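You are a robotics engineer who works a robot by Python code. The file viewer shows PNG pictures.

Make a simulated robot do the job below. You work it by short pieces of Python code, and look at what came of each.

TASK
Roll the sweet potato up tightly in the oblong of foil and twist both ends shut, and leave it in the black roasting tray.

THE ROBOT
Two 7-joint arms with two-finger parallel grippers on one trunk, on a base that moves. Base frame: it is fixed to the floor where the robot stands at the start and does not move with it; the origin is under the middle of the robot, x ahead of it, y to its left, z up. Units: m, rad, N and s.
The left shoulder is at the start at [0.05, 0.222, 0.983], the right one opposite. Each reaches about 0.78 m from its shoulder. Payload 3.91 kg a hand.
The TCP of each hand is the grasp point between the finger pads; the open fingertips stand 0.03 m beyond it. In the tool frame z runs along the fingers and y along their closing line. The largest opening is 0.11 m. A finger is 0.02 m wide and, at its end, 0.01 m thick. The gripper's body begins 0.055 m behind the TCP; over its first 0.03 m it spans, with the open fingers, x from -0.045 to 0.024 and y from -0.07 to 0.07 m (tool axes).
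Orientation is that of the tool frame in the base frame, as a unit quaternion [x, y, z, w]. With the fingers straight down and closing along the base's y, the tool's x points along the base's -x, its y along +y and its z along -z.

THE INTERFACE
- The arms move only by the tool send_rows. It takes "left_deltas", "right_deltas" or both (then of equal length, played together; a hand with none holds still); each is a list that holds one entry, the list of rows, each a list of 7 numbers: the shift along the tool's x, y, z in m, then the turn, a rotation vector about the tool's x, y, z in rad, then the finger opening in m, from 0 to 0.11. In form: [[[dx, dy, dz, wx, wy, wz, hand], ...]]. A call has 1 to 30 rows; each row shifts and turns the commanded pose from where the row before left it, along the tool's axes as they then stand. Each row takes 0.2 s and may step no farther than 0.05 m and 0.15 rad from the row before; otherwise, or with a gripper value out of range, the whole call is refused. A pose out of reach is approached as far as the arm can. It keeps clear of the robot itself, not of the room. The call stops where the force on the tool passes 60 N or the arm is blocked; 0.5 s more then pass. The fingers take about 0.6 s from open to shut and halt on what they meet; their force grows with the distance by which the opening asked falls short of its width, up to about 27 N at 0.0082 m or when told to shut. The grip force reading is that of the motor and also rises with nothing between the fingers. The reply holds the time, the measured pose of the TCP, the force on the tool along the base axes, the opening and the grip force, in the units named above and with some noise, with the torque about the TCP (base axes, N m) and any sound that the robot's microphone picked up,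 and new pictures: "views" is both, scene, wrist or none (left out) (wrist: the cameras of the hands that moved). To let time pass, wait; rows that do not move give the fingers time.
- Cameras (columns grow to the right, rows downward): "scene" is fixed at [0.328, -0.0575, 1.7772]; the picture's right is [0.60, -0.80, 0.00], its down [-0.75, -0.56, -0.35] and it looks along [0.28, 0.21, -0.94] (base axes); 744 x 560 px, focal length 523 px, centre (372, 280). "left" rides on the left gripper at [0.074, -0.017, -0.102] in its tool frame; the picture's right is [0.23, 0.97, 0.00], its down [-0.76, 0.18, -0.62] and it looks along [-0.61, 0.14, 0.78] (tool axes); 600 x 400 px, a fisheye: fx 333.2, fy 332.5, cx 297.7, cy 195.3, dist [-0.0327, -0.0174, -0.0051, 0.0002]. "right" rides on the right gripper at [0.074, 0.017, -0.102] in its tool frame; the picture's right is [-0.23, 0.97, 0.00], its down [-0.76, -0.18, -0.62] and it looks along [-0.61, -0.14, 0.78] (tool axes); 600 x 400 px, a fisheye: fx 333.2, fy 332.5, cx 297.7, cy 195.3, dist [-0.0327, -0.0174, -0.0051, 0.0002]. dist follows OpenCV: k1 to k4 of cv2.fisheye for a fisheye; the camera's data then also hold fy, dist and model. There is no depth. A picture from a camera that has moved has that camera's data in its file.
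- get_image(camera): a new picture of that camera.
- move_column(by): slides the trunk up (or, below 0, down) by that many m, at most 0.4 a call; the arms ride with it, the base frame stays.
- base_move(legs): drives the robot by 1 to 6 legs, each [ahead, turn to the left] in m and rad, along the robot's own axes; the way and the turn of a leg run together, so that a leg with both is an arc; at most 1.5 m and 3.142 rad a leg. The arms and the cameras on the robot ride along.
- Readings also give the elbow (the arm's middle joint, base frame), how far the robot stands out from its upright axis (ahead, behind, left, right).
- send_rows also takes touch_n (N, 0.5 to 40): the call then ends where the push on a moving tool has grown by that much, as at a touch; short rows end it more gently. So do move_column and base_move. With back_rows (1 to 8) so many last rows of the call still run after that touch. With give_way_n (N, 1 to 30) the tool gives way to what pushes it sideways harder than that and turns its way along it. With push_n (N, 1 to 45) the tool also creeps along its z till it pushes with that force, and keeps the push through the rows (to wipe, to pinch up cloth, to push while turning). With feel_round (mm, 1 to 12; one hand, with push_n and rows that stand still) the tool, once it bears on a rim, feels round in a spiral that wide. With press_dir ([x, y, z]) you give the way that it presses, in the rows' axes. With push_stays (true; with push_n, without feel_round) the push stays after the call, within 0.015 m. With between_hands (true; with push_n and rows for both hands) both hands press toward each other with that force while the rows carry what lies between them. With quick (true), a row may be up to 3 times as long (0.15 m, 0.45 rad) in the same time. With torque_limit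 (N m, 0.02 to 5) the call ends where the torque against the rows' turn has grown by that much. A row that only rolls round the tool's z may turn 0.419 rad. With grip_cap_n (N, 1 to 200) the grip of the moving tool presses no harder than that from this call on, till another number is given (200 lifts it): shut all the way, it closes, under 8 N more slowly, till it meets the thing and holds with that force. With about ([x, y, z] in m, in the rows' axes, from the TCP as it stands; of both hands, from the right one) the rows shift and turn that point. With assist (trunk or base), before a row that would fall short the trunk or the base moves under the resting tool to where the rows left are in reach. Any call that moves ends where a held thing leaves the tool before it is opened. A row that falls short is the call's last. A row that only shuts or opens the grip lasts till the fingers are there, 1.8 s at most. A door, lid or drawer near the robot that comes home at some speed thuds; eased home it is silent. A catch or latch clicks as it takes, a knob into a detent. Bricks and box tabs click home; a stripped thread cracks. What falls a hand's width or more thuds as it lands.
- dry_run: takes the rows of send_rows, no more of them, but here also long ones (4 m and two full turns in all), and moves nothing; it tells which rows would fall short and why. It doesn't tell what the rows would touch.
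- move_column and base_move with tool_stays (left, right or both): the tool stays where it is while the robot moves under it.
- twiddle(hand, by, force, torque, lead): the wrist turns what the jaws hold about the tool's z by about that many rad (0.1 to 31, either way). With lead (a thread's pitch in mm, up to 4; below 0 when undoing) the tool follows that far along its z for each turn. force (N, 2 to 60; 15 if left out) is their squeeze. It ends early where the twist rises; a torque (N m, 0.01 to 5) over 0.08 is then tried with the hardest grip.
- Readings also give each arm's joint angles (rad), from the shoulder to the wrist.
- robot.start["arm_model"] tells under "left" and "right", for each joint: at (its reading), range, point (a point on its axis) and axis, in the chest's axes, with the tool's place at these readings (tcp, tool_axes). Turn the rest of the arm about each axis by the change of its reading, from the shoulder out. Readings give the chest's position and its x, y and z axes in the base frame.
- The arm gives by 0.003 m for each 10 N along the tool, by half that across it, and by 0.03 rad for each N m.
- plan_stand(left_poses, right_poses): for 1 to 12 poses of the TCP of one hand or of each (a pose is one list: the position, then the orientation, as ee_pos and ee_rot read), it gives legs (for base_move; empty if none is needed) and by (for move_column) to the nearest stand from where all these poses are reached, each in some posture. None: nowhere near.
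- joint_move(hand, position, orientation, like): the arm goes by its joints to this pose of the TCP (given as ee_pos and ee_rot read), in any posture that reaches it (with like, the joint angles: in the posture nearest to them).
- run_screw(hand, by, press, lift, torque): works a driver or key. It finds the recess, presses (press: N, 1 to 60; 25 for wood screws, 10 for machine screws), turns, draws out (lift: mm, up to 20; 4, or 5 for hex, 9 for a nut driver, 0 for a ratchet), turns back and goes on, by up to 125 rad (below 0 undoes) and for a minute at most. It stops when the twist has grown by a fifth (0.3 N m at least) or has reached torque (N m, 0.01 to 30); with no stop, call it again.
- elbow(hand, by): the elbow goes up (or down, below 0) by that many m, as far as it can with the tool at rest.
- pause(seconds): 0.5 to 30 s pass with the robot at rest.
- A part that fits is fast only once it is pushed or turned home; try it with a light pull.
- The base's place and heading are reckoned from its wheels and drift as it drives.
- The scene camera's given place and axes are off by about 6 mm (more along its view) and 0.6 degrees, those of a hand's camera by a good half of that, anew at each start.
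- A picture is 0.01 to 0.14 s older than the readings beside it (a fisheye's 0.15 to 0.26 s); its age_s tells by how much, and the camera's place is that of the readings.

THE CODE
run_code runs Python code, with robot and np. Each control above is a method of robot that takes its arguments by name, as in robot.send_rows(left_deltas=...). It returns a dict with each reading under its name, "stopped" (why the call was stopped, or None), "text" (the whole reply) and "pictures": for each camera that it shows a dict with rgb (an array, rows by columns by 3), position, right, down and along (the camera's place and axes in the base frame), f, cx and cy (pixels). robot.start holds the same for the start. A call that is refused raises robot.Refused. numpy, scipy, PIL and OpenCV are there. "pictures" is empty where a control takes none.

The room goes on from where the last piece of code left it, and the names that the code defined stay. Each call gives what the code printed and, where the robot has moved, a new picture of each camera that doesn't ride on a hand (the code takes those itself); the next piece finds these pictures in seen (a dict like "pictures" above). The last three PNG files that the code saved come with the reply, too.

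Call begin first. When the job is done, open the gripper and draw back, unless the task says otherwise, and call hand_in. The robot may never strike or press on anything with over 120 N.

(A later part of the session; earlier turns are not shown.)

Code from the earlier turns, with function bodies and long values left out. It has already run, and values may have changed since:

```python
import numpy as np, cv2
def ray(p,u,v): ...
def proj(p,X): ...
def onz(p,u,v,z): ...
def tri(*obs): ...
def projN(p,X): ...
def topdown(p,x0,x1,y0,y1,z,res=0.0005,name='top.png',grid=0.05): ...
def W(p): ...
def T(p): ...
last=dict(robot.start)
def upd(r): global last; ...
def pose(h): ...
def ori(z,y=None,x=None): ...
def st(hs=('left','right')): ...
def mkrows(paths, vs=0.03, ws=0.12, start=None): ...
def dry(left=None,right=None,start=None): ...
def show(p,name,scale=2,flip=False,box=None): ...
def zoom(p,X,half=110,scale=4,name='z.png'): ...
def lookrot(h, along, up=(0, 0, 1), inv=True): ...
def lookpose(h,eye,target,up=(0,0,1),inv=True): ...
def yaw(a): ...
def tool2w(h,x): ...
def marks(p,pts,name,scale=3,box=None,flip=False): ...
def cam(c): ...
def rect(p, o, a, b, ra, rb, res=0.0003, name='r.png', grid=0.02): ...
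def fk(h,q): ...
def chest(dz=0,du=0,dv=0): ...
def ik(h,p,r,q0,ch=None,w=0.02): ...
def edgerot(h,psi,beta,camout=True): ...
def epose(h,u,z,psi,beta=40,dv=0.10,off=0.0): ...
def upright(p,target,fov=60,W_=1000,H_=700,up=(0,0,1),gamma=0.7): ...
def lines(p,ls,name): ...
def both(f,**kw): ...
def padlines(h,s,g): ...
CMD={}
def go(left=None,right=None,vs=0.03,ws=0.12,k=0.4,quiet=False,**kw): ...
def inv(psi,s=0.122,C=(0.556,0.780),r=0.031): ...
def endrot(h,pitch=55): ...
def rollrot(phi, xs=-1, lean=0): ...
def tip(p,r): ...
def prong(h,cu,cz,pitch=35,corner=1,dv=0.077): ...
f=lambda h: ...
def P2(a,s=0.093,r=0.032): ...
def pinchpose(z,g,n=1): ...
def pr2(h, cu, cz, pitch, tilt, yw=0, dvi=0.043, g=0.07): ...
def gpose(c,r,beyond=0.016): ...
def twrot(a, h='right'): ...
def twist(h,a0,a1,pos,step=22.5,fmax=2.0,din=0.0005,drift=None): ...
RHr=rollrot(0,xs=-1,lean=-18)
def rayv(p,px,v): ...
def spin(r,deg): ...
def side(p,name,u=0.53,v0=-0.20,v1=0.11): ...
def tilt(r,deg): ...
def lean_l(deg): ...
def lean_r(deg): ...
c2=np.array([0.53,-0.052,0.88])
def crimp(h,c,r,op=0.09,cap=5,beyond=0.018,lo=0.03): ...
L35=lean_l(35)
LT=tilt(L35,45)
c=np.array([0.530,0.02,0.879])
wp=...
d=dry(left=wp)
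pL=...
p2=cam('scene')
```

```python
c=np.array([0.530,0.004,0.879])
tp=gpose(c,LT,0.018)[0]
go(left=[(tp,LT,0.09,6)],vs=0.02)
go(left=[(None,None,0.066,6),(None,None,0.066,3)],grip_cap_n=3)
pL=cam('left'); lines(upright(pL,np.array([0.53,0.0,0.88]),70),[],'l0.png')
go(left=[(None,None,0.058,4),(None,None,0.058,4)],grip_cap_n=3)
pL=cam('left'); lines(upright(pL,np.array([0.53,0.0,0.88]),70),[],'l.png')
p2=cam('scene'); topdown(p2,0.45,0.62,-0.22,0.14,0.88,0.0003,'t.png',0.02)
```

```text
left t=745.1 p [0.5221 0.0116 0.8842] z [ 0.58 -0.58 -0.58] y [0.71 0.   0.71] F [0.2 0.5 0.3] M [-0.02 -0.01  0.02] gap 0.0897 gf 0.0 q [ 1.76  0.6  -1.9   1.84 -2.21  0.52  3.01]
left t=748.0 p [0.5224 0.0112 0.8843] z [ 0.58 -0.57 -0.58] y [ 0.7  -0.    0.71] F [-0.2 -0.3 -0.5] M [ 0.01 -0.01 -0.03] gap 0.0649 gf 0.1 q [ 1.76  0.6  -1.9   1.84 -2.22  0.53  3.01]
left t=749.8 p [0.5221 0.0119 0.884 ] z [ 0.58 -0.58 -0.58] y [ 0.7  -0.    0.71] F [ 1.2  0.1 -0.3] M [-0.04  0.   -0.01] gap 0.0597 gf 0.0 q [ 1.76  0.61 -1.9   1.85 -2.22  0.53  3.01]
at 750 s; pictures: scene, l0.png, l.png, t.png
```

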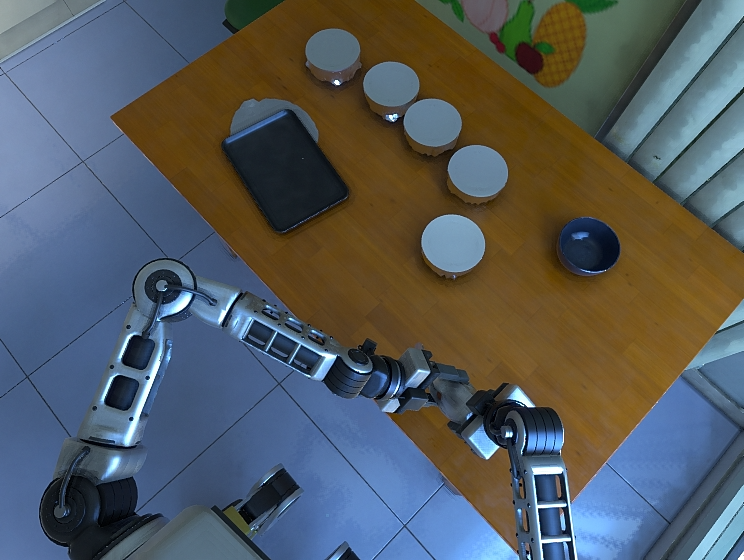

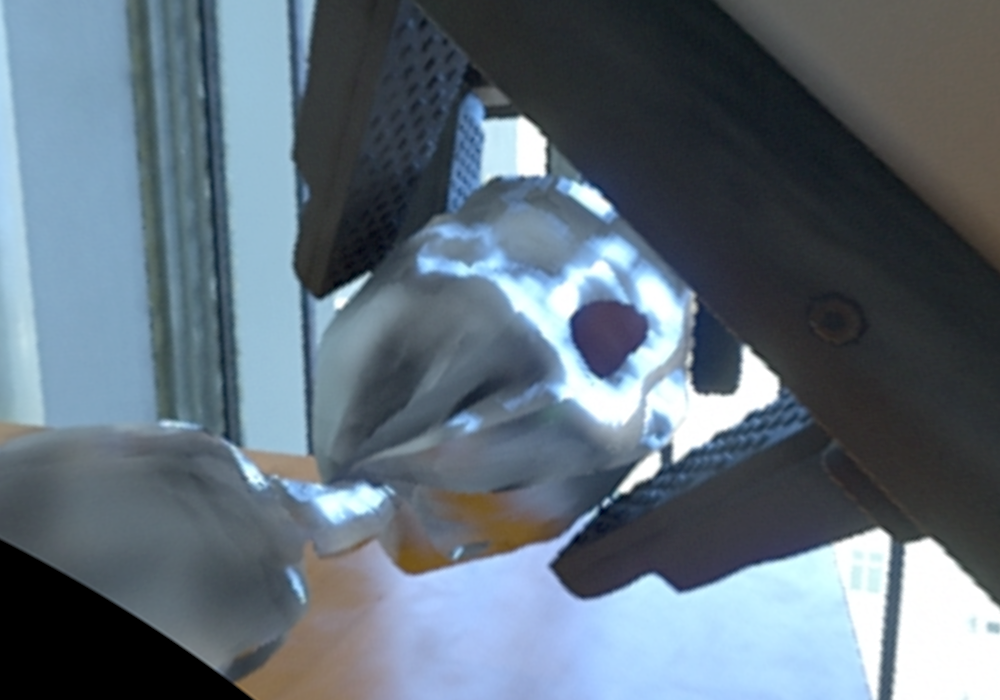

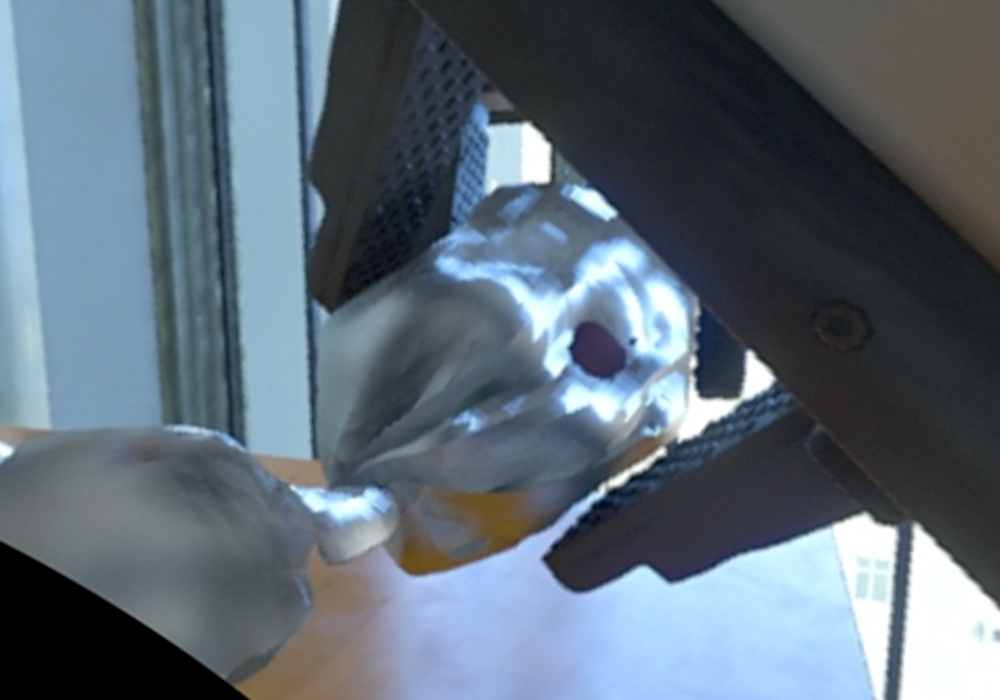

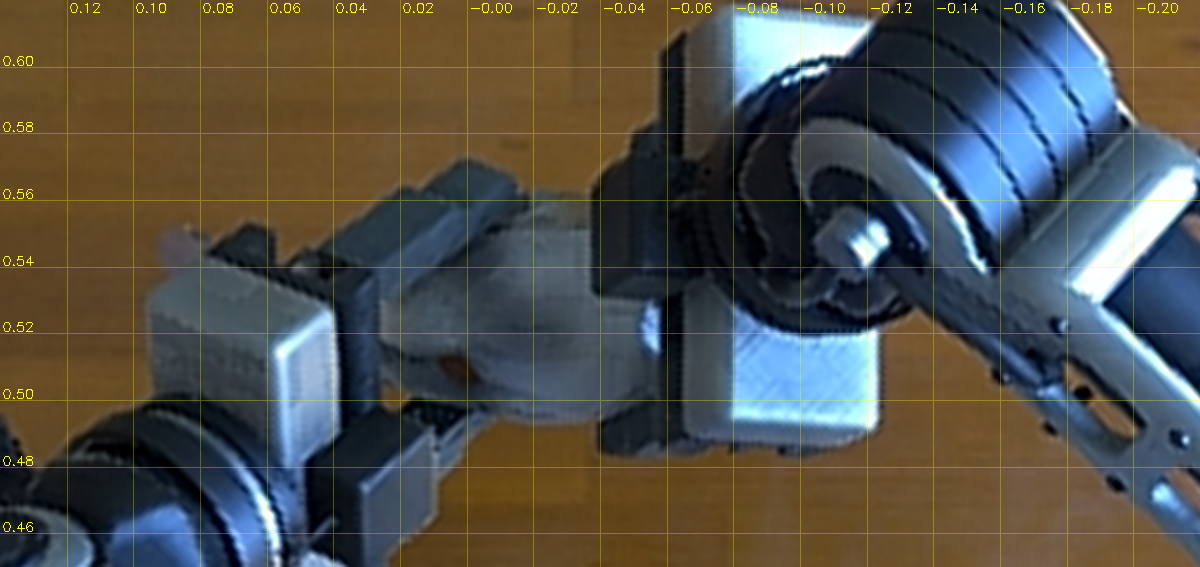

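```python
go(left=[(None,None,0.052,4),(None,None,0.052,6)],grip_cap_n=3)
pL=cam('left'); lines(upright(pL,np.array([0.53,0.0,0.88]),70),[],'l0.png')
go(left=[(None,None,0.085,5)])
pL=cam('left'); lines(upright(pL,np.array([0.53,0.0,0.88]),70),[],'l.png')
p2=cam('scene'); topdown(p2,0.45,0.62,-0.22,0.14,0.88,0.0003,'t.png',0.02)
```

```text
left t=752.0 p [0.522  0.012  0.8838] z [ 0.58 -0.57 -0.58] y [ 0.71 -0.    0.71] F [0.  1.1 0.5] M [0.09 0.01 0.01] gap 0.0521 gf 4.0 q [ 1.76  0.6  -1.9   1.85 -2.21  0.53  3.  ]
left t=753.6 p [0.5219 0.0111 0.8843] z [ 0.58 -0.57 -0.58] y [ 0.71 -0.    0.71] F [0.2 0.6 0. ] M [ 0.08 -0.03 -0.01] gap 0.0854 gf 0.1 q [ 1.76  0.6  -1.89  1.85 -2.21  0.53  3.  ]
at 754 s; pictures: scene, l0.png, l.png, t.png
```

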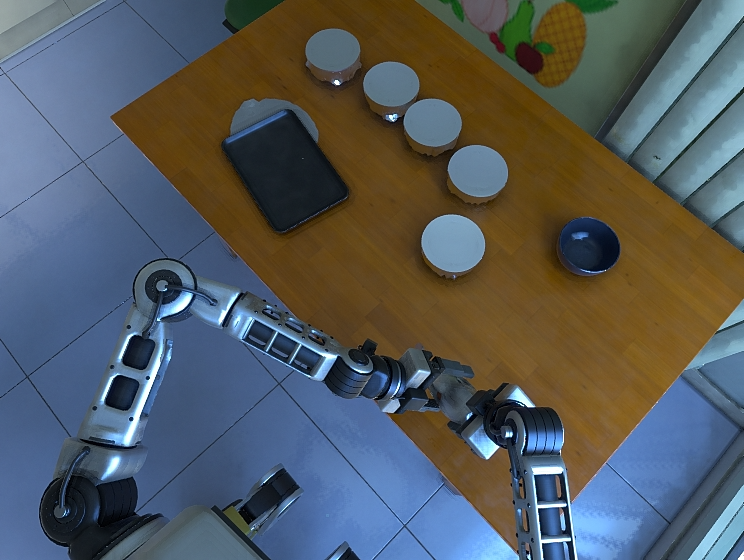

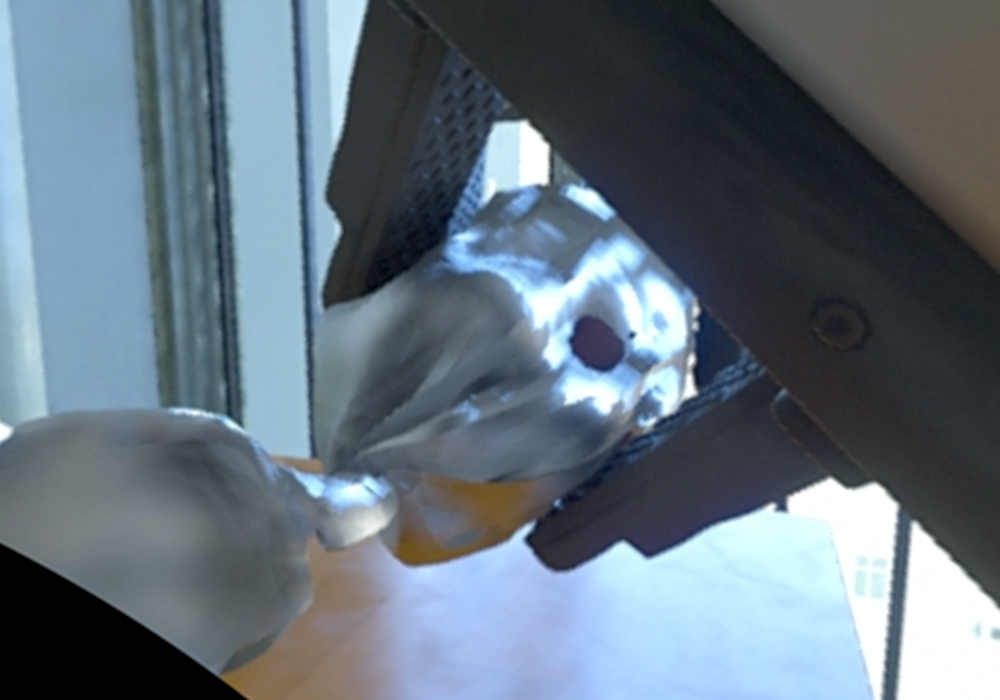

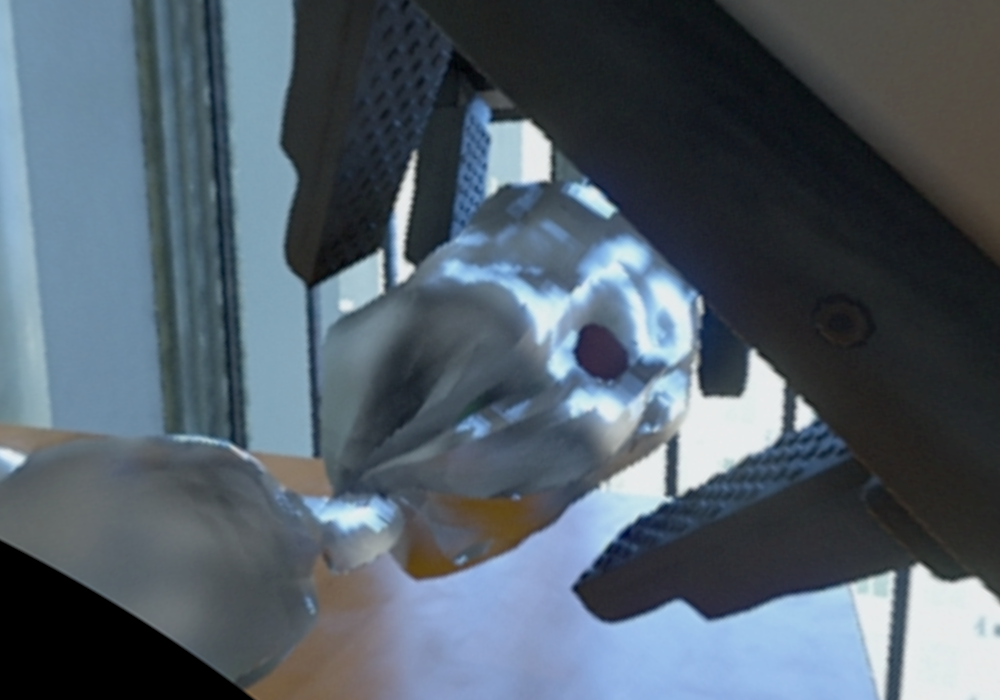

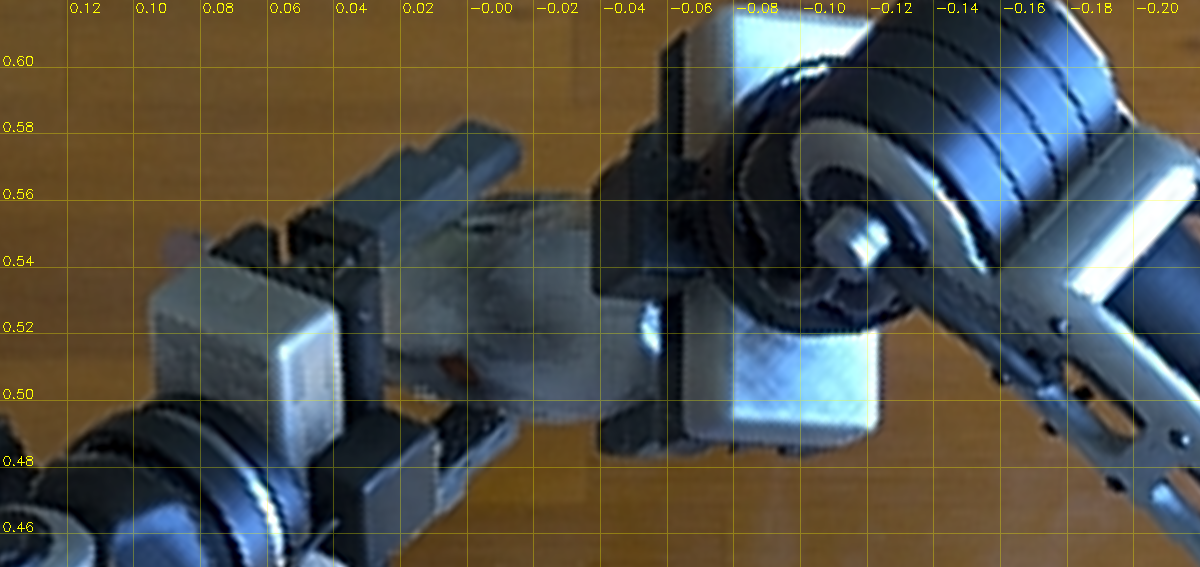

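```python
c=np.array([0.531,0.021,0.879])
go(left=[(gpose(c,LT,0.018)[0],LT,0.085,4),(None,None,0.06,4)],vs=0.02,quiet=True)
go(left=[(None,None,0.045,4),(None,None,0.045,6)],grip_cap_n=3)
go(left=[(None,None,0.085,5)],quiet=True)
pL=cam('left'); lines(upright(pL,np.array([0.53,0.0,0.88]),70),[],'l0.png')
c=np.array([0.530,0.03,0.879])
go(left=[(gpose(c,LT,0.018)[0]-0.04*LT.apply([0,0,1]),LT,0.085,4)],quiet=True)
pL2=cam('left'); lines(upright(pL2,np.array([0.53,0.0,0.88]),70),[],'l.png')
p2=cam('scene'); topdown(p2,0.45,0.62,-0.22,0.14,0.88,0.0003,'t.png',0.02)
```

```text
['stopped in row 6 (left hand): the held thing left the tool; the commanded pose is now the measured one']
STOPPED
left t=759.0 p [0.5241 0.0277 0.8875] z [ 0.58 -0.57 -0.58] y [ 0.71 -0.    0.7 ] F [-0.2  0.5  0. ] M [ 0.01  0.02 -0.01] gap 0.0482 gf 0.6 q [ 1.64  0.67 -1.77  1.85 -2.17  0.59  2.86]
at 763 s; pictures: scene, l0.png, l.png, t.png
```

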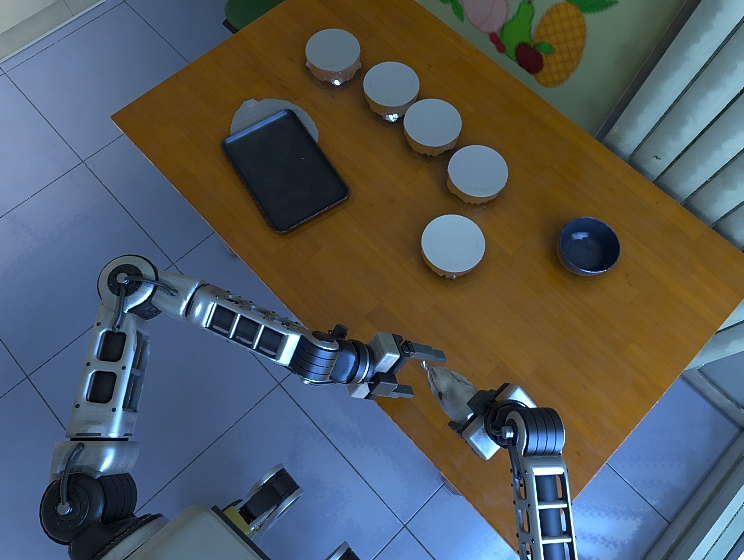

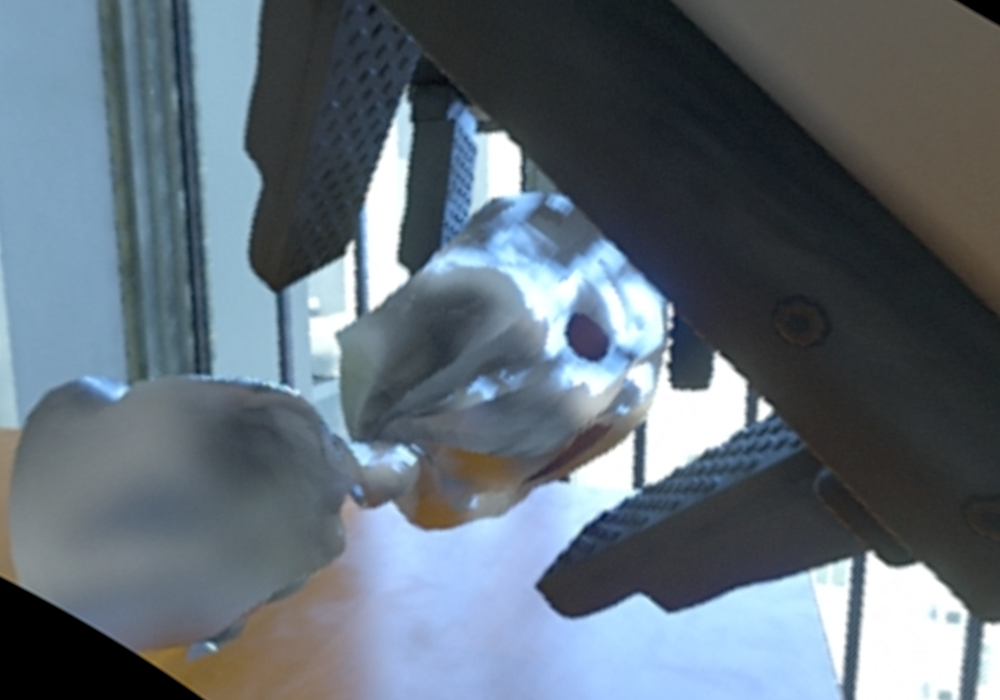

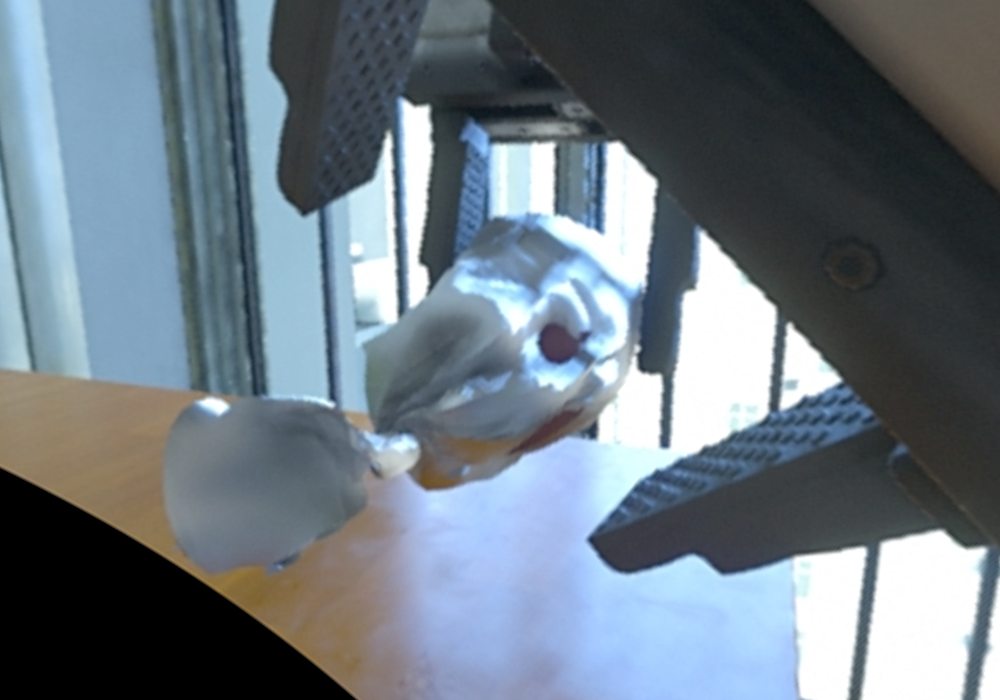

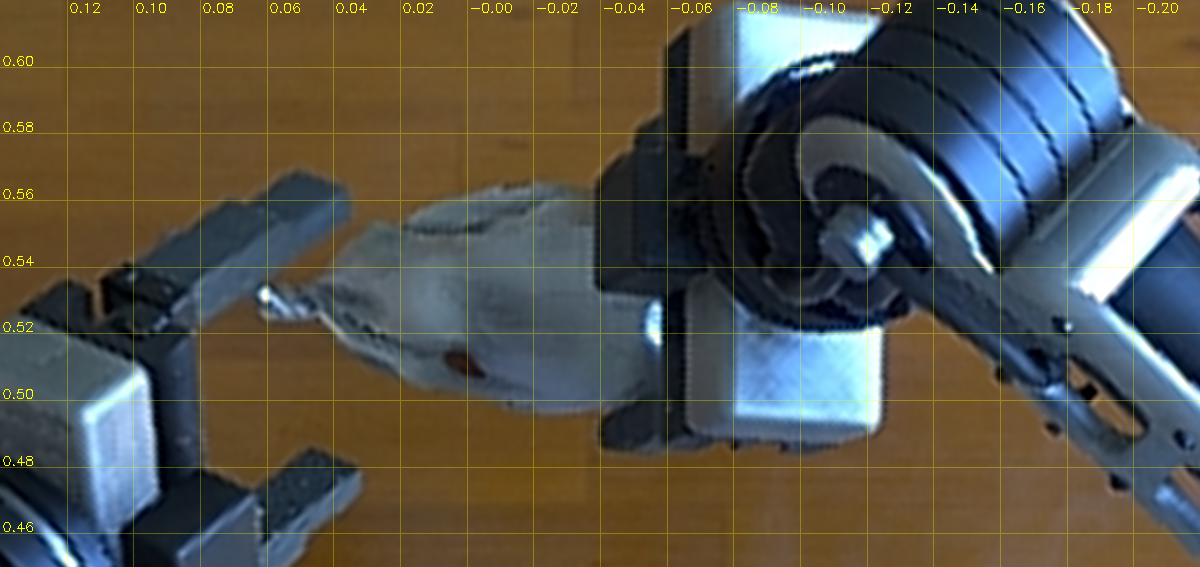

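```python
CMD.clear()
go(left=[(np.array([0.49,0.15,0.92]),L35,0.11)],grip_cap_n=25)
c3=np.array([0.52,-0.052,1.06])
go(right=[(gpose(c3,RHr,0.016)[0],RHr,0.05)],vs=0.025)
rU=ori([0,-np.cos(np.radians(20)),np.sin(np.radians(20))],y=[1,0,0])
tpU=np.array([0.51,0.06,0.965])
print(tpU+rU.apply([0.074,-0.017,-0.102]))
wp=[(np.array([0.50,0.16,0.95]),twrot(180,'left'),0.11),(tpU+np.array([0,0.06,0]),rU,0.11),(tpU,rU,0.11)]
d=dry(left=wp)
```

```text
left t=764.9 p [0.489  0.15   0.9195] z [-0.   -0.58 -0.82] y [ 1. -0. -0.] F [ 0.6 -0.7  0.2] M [ 0.04 -0.01 -0.01] gap 0.1095 gf 0.1 q [ 1.71  0.83 -1.61  1.52 -1.    1.25  2.2 ]
right t=767.0 p [ 0.5187 -0.056   1.0727] z [ 0.01  0.31 -0.95] y [-1.   -0.   -0.01] F [ 0.6 -0.1 -2.6] M [-0.04  0.   -0.02] gap 0.0649 gf 15.8 q [ 1.96  0.26 -1.46  0.95 -1.14  1.73  2.37]
[0.493  0.1305 0.8606]
every row is in reach
at 767 s; pictures: scene
```

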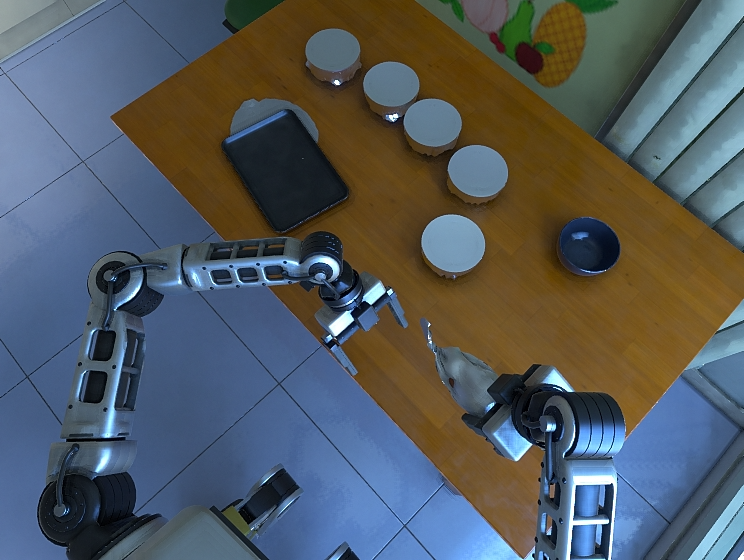

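```python
go(left=wp)
pL=cam('left'); lines(upright(pL,np.array([0.52,-0.03,1.06]),55,up=(1,0,0)),[],'l0.png')
go(left=[(np.array([0.51,-0.01,0.975]),rU,0.11,5)])
pL=cam('left'); lines(upright(pL,np.array([0.52,-0.03,1.06]),65,up=(1,0,0)),[],'l.png')
```

```text
left t=770.3 p [0.5079 0.0602 0.9655] z [-0.   -0.94  0.34] y [ 1. -0.  0.] F [0.4 1.  0.8] M [-0.02  0.01  0.02] gap 0.1095 gf 0.1 q [ 1.05  0.65 -1.13  1.34 -0.    1.    1.34]
left t=771.7 p [ 0.512  -0.0102  0.9764] z [-0.   -0.94  0.34] y [ 1. -0. -0.] F [-1.   0.2  0. ] M [0.02 0.02 0.01] gap 0.1095 gf 0.0 q [ 1.09  0.5  -1.16  1.33 -0.03  0.87  1.33]
at 772 s; pictures: scene, l0.png, l.png
```

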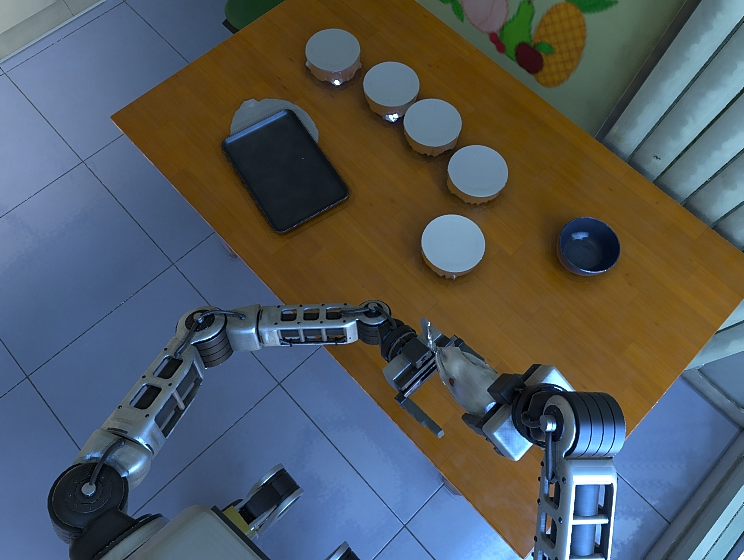

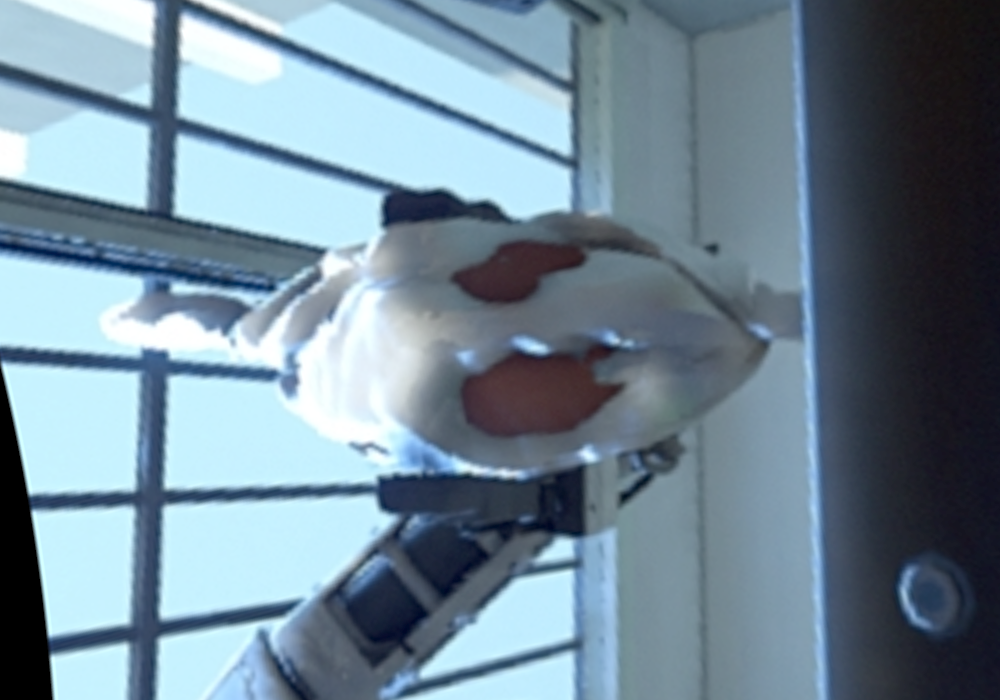

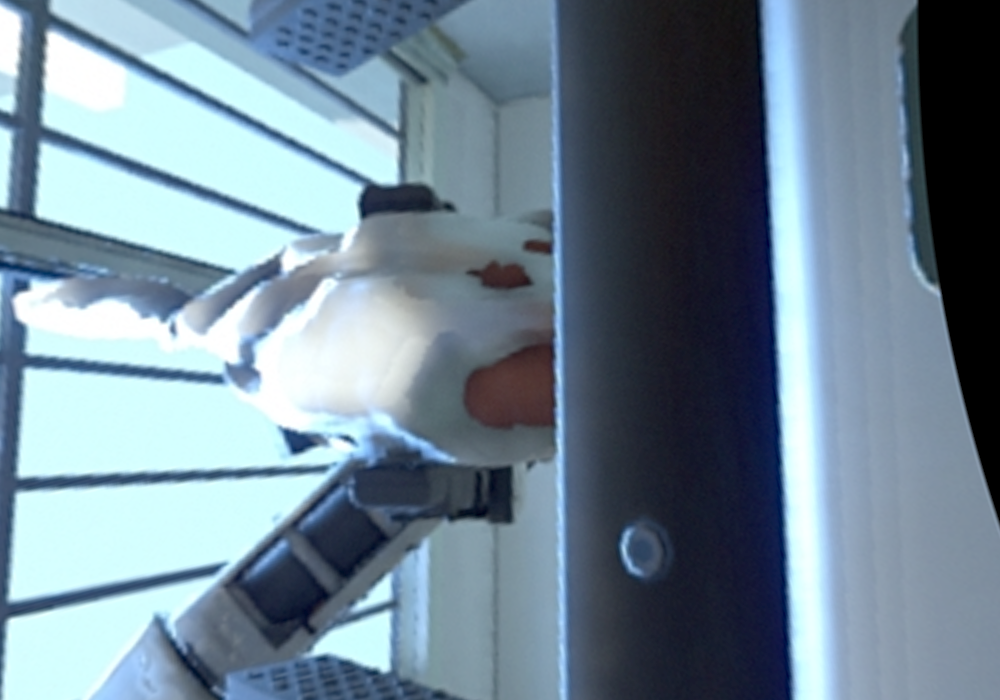

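```python
go(left=[(np.array([0.51,0.07,0.975]),rU,0.11,5)])
from PIL import Image
ims=[]
for i in range(6):
    upd(robot.pause(seconds=1.0))
    pL=cam('left'); u_=upright(pL,np.array([0.52,-0.03,1.055]),42,W_=600,H_=330,up=(1,0,0)); ims.append(u_['rgb'])
Image.fromarray(np.vstack([np.hstack(ims[0:2]),np.hstack(ims[2:4]),np.hstack(ims[4:6])]).astype(np.uint8)).save('l.png')
```

```text
left t=773.1 p [0.5085 0.0702 0.9729] z [ 0.   -0.94  0.34] y [ 1. -0. -0.] F [0.7 0.5 0.8] M [-0.02 -0.   -0.01] gap 0.1095 gf 0.0 q [ 1.06  0.67 -1.12  1.35 -0.01  1.01  1.37]
at 780 s; pictures: scene, l.png
```

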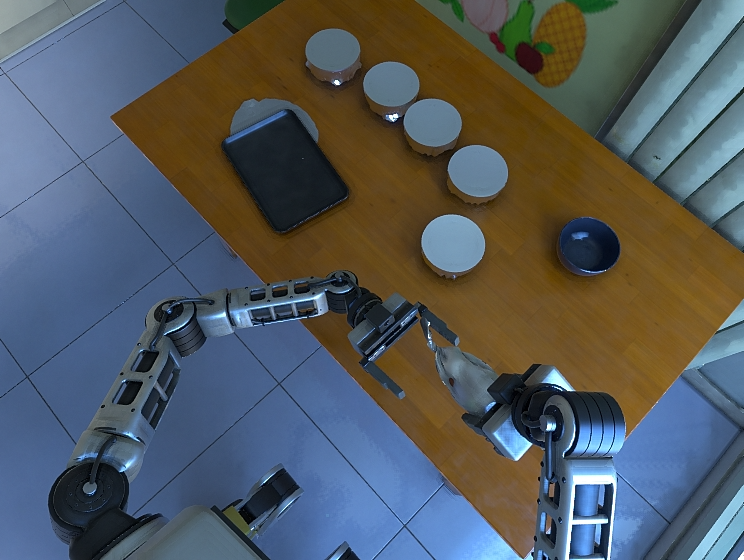

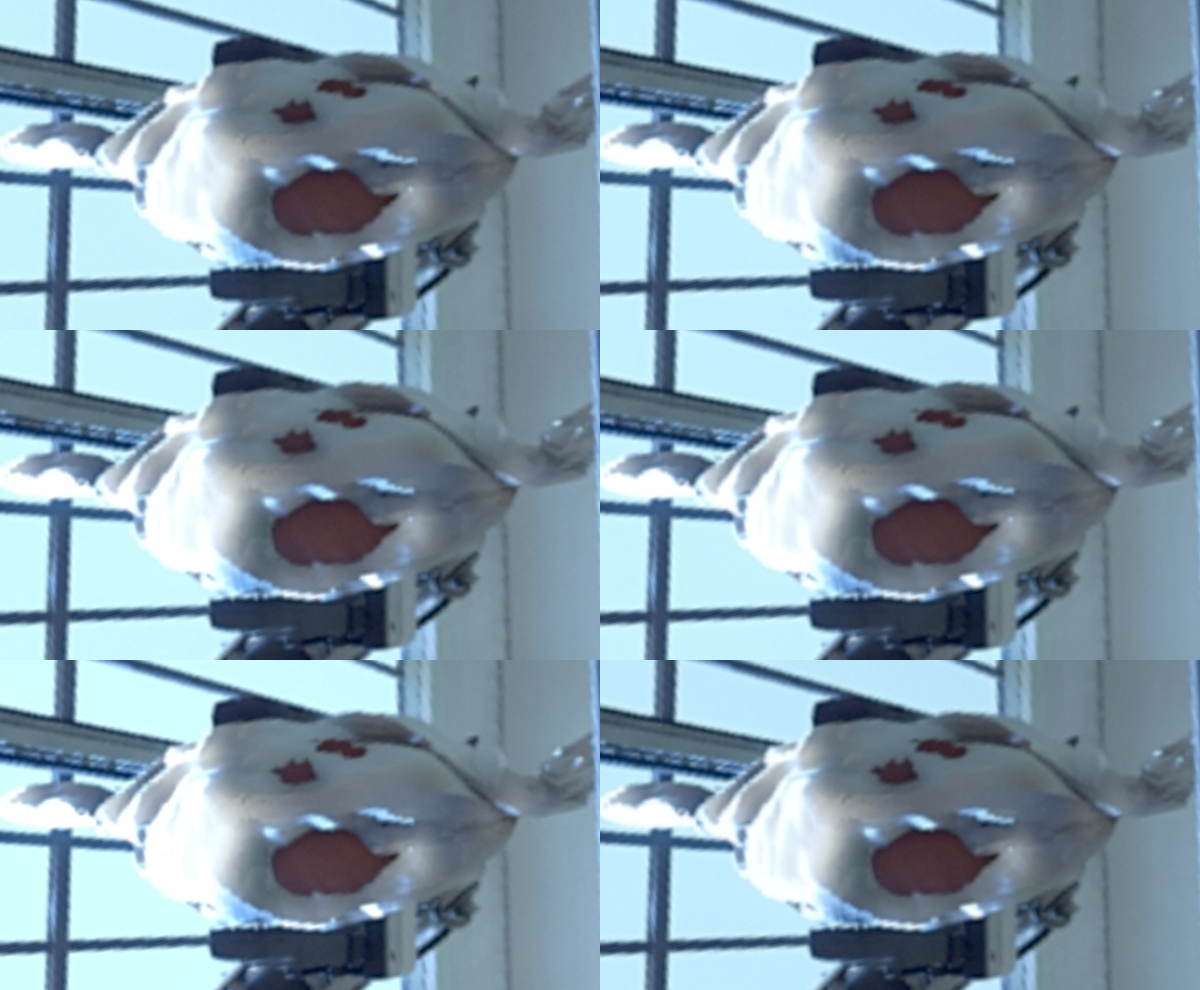

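```python
def ell(p,px,py,C=np.array([0.52,-0.04,1.06]),S=np.array([0.0325,0.078,0.029])):
    o=np.array(p['position']); a=onz(p,px,py,C[2]); d=(a-o)/np.linalg.norm(a-o)
    oo=(o-C)/S; dd=d/S; A=dd@dd; B=oo@dd; D=B*B-A*(oo@oo-1)
    if D<0: return None
    X=o+d*(-B-np.sqrt(D))/A
    return X.round(4), round(float(np.degrees(np.arctan2(X[0]-C[0],-(X[2]-C[2])))),1)
for q in [(325,203),(273,205),(395,198),(325,170),(325,235),(295,112),(340,88),(330,150)]:
    print(q,ell(u_,*q))
```

```text
(325, 203) (array([ 0.5059, -0.0045,  1.0374]), -32.0)
(273, 205) (array([ 0.5059, -0.0223,  1.0347]), -29.1)
(395, 198) (array([0.5067, 0.0154, 1.0434]), -38.6)
(325, 170) (array([ 0.5149, -0.0023,  1.035 ]), -11.5)
(325, 235) (array([ 0.4971, -0.0092,  1.0429]), -53.3)
(295, 112) (array([ 0.5327, -0.0139,  1.0352]), 27.1)
(340, 88) (array([ 0.5391, -0.0019,  1.0413]), 45.6)
(330, 150) (array([ 0.5204, -0.0005,  1.035 ]), 0.9)
at 780 s; pictures: none, as the robot has not moved
```

```python
def up_l(p): return ori([0,-np.cos(np.radians(p)),np.sin(np.radians(p))],y=[1,0,0])
rU2=up_l(55)
c=np.array([0.52,-0.003,1.06])
tpc=gpose(c,rU2,0.008)[0]; print(tpc)
wp=[(tpc-0.06*rU2.apply([0,0,1]),rU2,0.095),(tpc,rU2,0.095)]
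d=dry(left=wp)
print([k for k in last.keys()])
```

```text
[0.52   0.0096 1.042 ]
every row is in reach
['stopped', 'text', 't', 'left_ee_pos', 'left_ee_rot', 'left_force', 'left_moment', 'left_finger_gap', 'left_grasp_force', 'left_joint angles', 'left_elbow', 'right_ee_pos', 'right_ee_rot', 'right_force', 'right_moment', 'right_finger_gap', 'right_grasp_force', 'right_joint angles', 'right_elbow', 'trunk travel left (down, up)', 'robot x, y, heading', 'stands out', 'chest position', 'chest axes', 'pictures', 'arm_model', "right joints allow a turn about the tool's z of", "left joints allow a turn about the tool's z of", 'stopped in row 13 (left hand)', 'left_mean force', 'right_mean force', 'left hand out of reach, approached as far as the arm can', 'stopped in row 15 (left hand)', 'stopped in row 13 (right hand)', 'right hand out of reach, approached as far as the arm can', 'stopped in row 12 (left hand)', 'stopped in row 5 (left hand)', 'stopped in row 8 (left hand)', 'stopped in row 10 (left hand)', 'stopped in row 9 (left hand)', 'stopped in row 6 (left hand)']
at 780 s; pictures: scene
```

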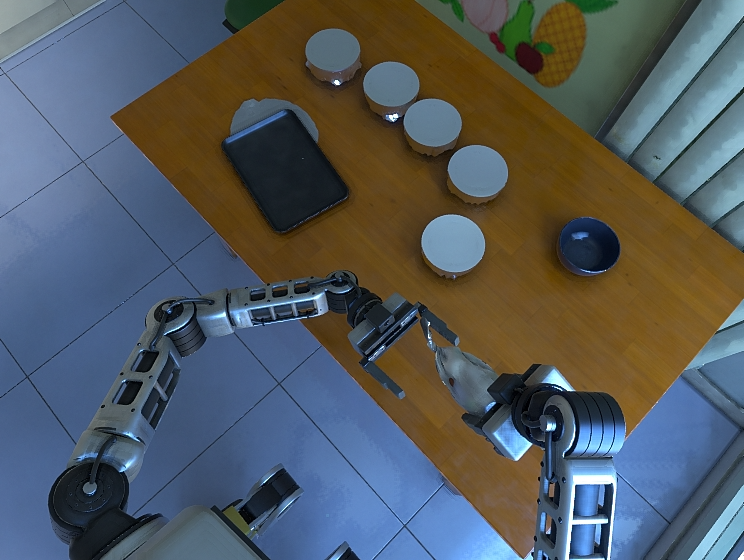

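```python
c3=np.array([0.52,-0.052,1.10])
go(right=[(gpose(c3,RHr,0.016)[0],RHr,0.05,4)],vs=0.025)
c=np.array([0.52,-0.003,1.10]); tpc=gpose(c,rU2,0.008)[0]
pre=tpc-0.055*rU2.apply([0,0,1])
go(left=[(np.array([0.515,0.06,1.0]),up_l(35),0.095,5)]); print(T(np.array(last['left_elbow'])))
go(left=[(pre,rU2,0.095,5)]); print(T(np.array(last['left_elbow'])))
def under(name,tg=np.array([0.52,-0.02,1.09]),fov=62):
    pL=cam('left'); u_=upright(pL,tg,fov,W_=900,H_=560,up=(1,0,0)); lines(u_,[],name); return u_
u_=under('l.png')
```

```text
right t=781.6 p [ 0.5202 -0.0578  1.1125] z [-0.    0.3  -0.95] y [-1. -0.  0.] F [ 0.7 -0.4 -1.2] M [-0.04 -0.02  0.02] gap 0.0649 gf 15.6 q [ 2.04  0.16 -1.45  0.72 -1.12  1.84  2.3 ]
left t=783.0 p [0.5148 0.0611 0.9999] z [-0.   -0.82  0.58] y [1.   0.   0.01] F [-0.6  0.4  0.2] M [-0.01  0.01  0.  ] gap 0.0951 gf 0.1 q [ 0.97  0.54 -1.    1.29  0.12  1.07  1.26]
[0.2661 0.3609 0.8814]
left t=784.6 p [0.5202 0.0418 1.0377] z [-0.   -0.58  0.82] y [ 1. -0.  0.] F [-0.3 -0.8 -0.1] M [-0.03  0.01 -0.01] gap 0.0951 gf 0.0 q [ 0.9   0.33 -0.86  1.22  0.26  1.12  1.13]
[0.2764 0.3007 0.8572]
at 785 s; pictures: scene, l.png
```

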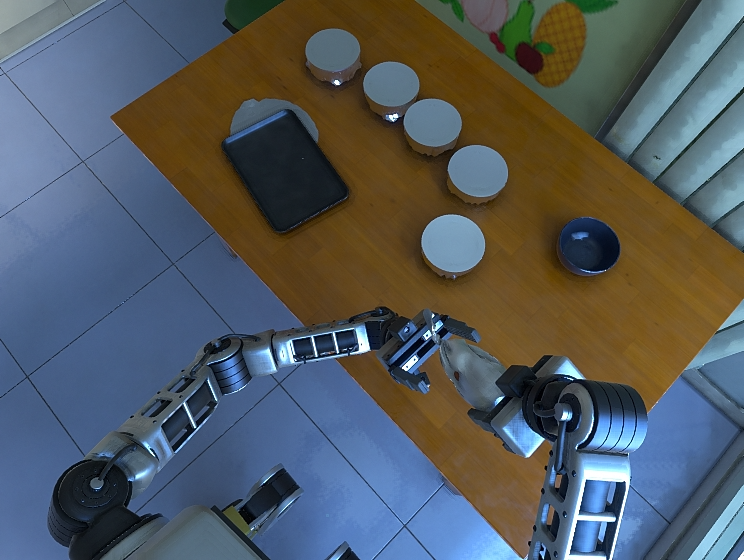

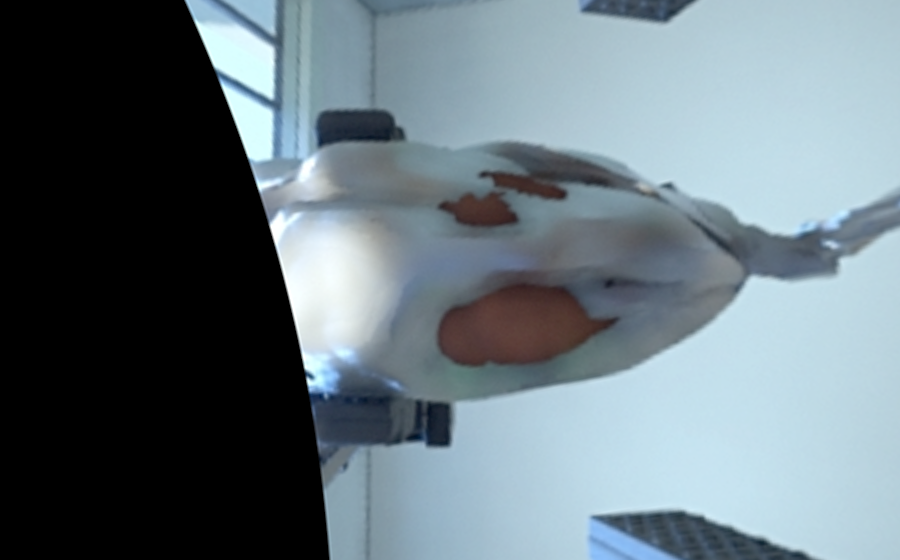

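```python
def strip(ims,name,n=2):
    while len(ims)%n: ims.append(np.zeros_like(ims[0]))
    Image.fromarray(np.vstack([np.hstack(ims[i:i+n]) for i in range(0,len(ims),n)]).astype(np.uint8)).save(name)
def uv(tg=np.array([0.52,-0.012,1.085]),fov=66):
    return upright(cam('left'),tg,fov,W_=600,H_=400,up=(1,0,0))['rgb']
go(left=[(tpc,rU2,0.09,6)],vs=0.02)
ims=[uv()]
for g in [0.066,0.062,0.058]:
    go(left=[(None,None,g,5),(None,None,g,4)],grip_cap_n=2.5); ims.append(uv())
strip(ims,'l.png')
```

```text
left t=788.3 p [0.5196 0.0085 1.0812] z [-0.   -0.57  0.82] y [ 1. -0.  0.] F [ 0.1  0.5 -0.6] M [-0.03  0.01  0.  ] gap 0.0902 gf 0.1 q [ 0.97  0.26 -0.85  1.24  0.27  1.    1.12]
left t=791.0 p [0.52   0.0089 1.0811] z [-0.   -0.57  0.82] y [ 1. -0.  0.] F [-0.5  0.4 -0.7] M [-0.02 -0.01  0.  ] gap 0.0661 gf 0.1 q [ 0.97  0.26 -0.85  1.24  0.27  1.    1.12]
left t=793.2 p [0.5202 0.0089 1.0809] z [-0.   -0.57  0.82] y [ 1. -0.  0.] F [ 0.2 -0.4  0.4] M [ 0.01 -0.04  0.01] gap 0.062 gf 0.0 q [ 0.97  0.26 -0.85  1.24  0.27  1.    1.12]
left t=800.3 p [0.5195 0.009  1.0815] z [ 0.   -0.57  0.82] y [ 1. -0. -0.] F [ 1.  -0.5  0.6] M [-0.    0.02  0.  ] gap 0.0582 gf 0.1 q [ 0.97  0.26 -0.85  1.24  0.27  1.    1.12]
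at 800 s; pictures: scene, l.png
```

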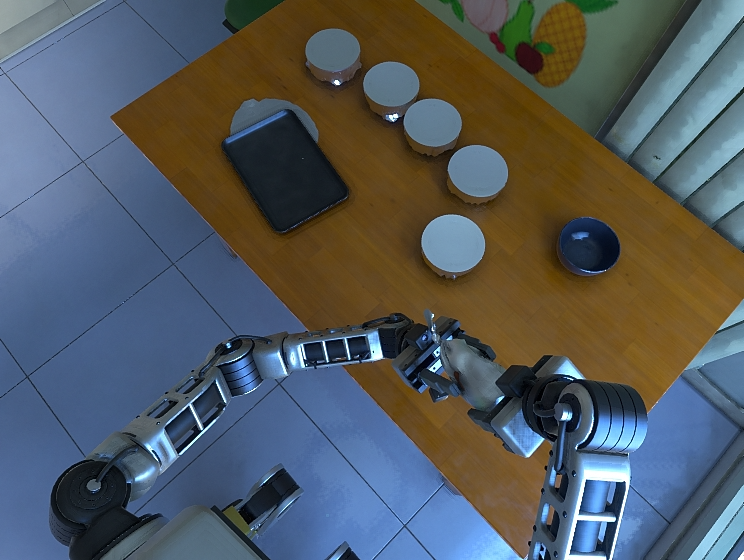

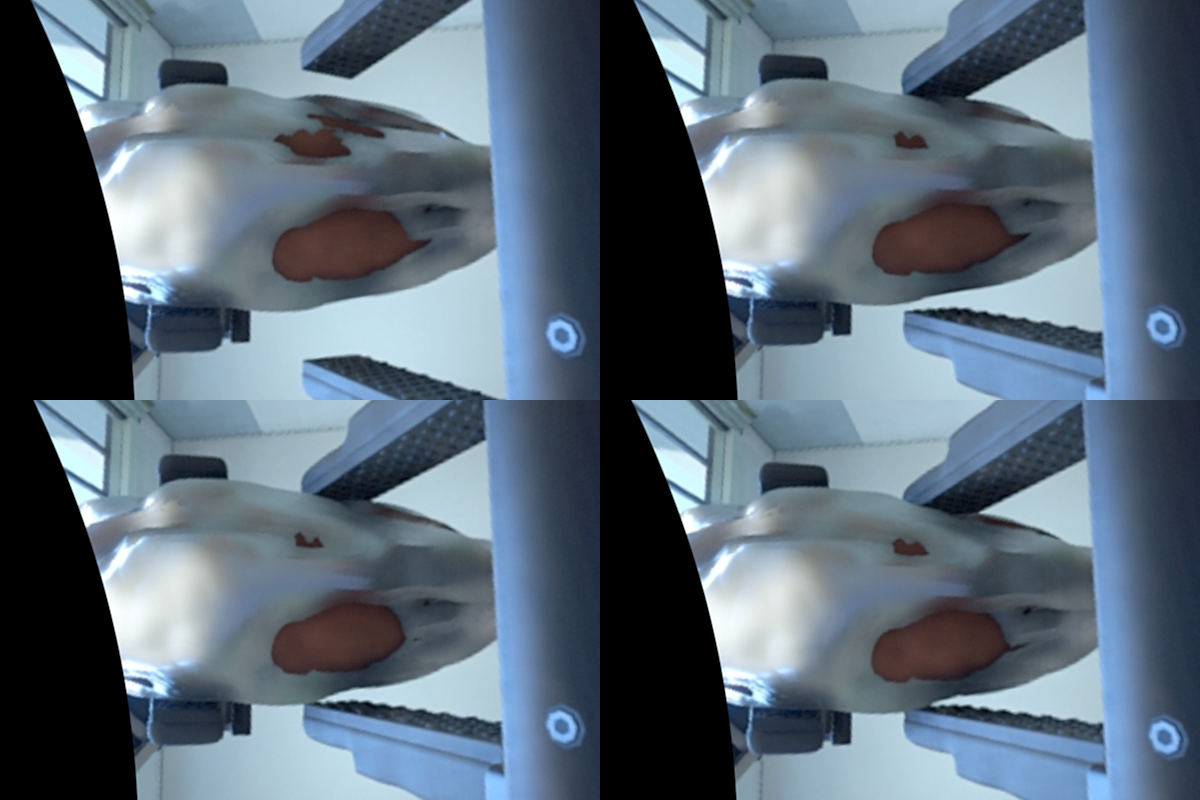

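```python
ims=[]
for du in [0.002,0.004,0.006]:
    go(left=[(tpc+np.array([du,0,0]),None,0.058,3)]); ims.append(uv())
strip(ims,'l.png')
```

```text
left t=801.2 p [0.5214 0.0099 1.0827] z [ 0.   -0.57  0.82] y [ 1. -0. -0.] F [-0.2  0.3 -1.2] M [-0.01 -0.03  0.01] gap 0.0583 gf 0.5 q [ 0.98  0.26 -0.85  1.23  0.27  1.    1.13]
left t=802.1 p [0.5241 0.0109 1.0828] z [-0.   -0.57  0.82] y [ 1.   -0.01 -0.  ] F [-1.3 -0.   0.4] M [ 0.04 -0.02 -0.02] gap 0.0585 gf 0.7 q [ 0.98  0.25 -0.85  1.22  0.27  1.01  1.13]
left t=803.4 p [0.5239 0.0093 1.0815] z [-0.01 -0.57  0.82] y [ 1.   -0.01  0.  ] F [-3.9  1.2 -0.4] M [-0.03 -0.01 -0.14] gap 0.0591 gf 2.2 q [ 0.99  0.25 -0.85  1.2   0.27  1.02  1.14]
at 803 s; pictures: scene, l.png
```

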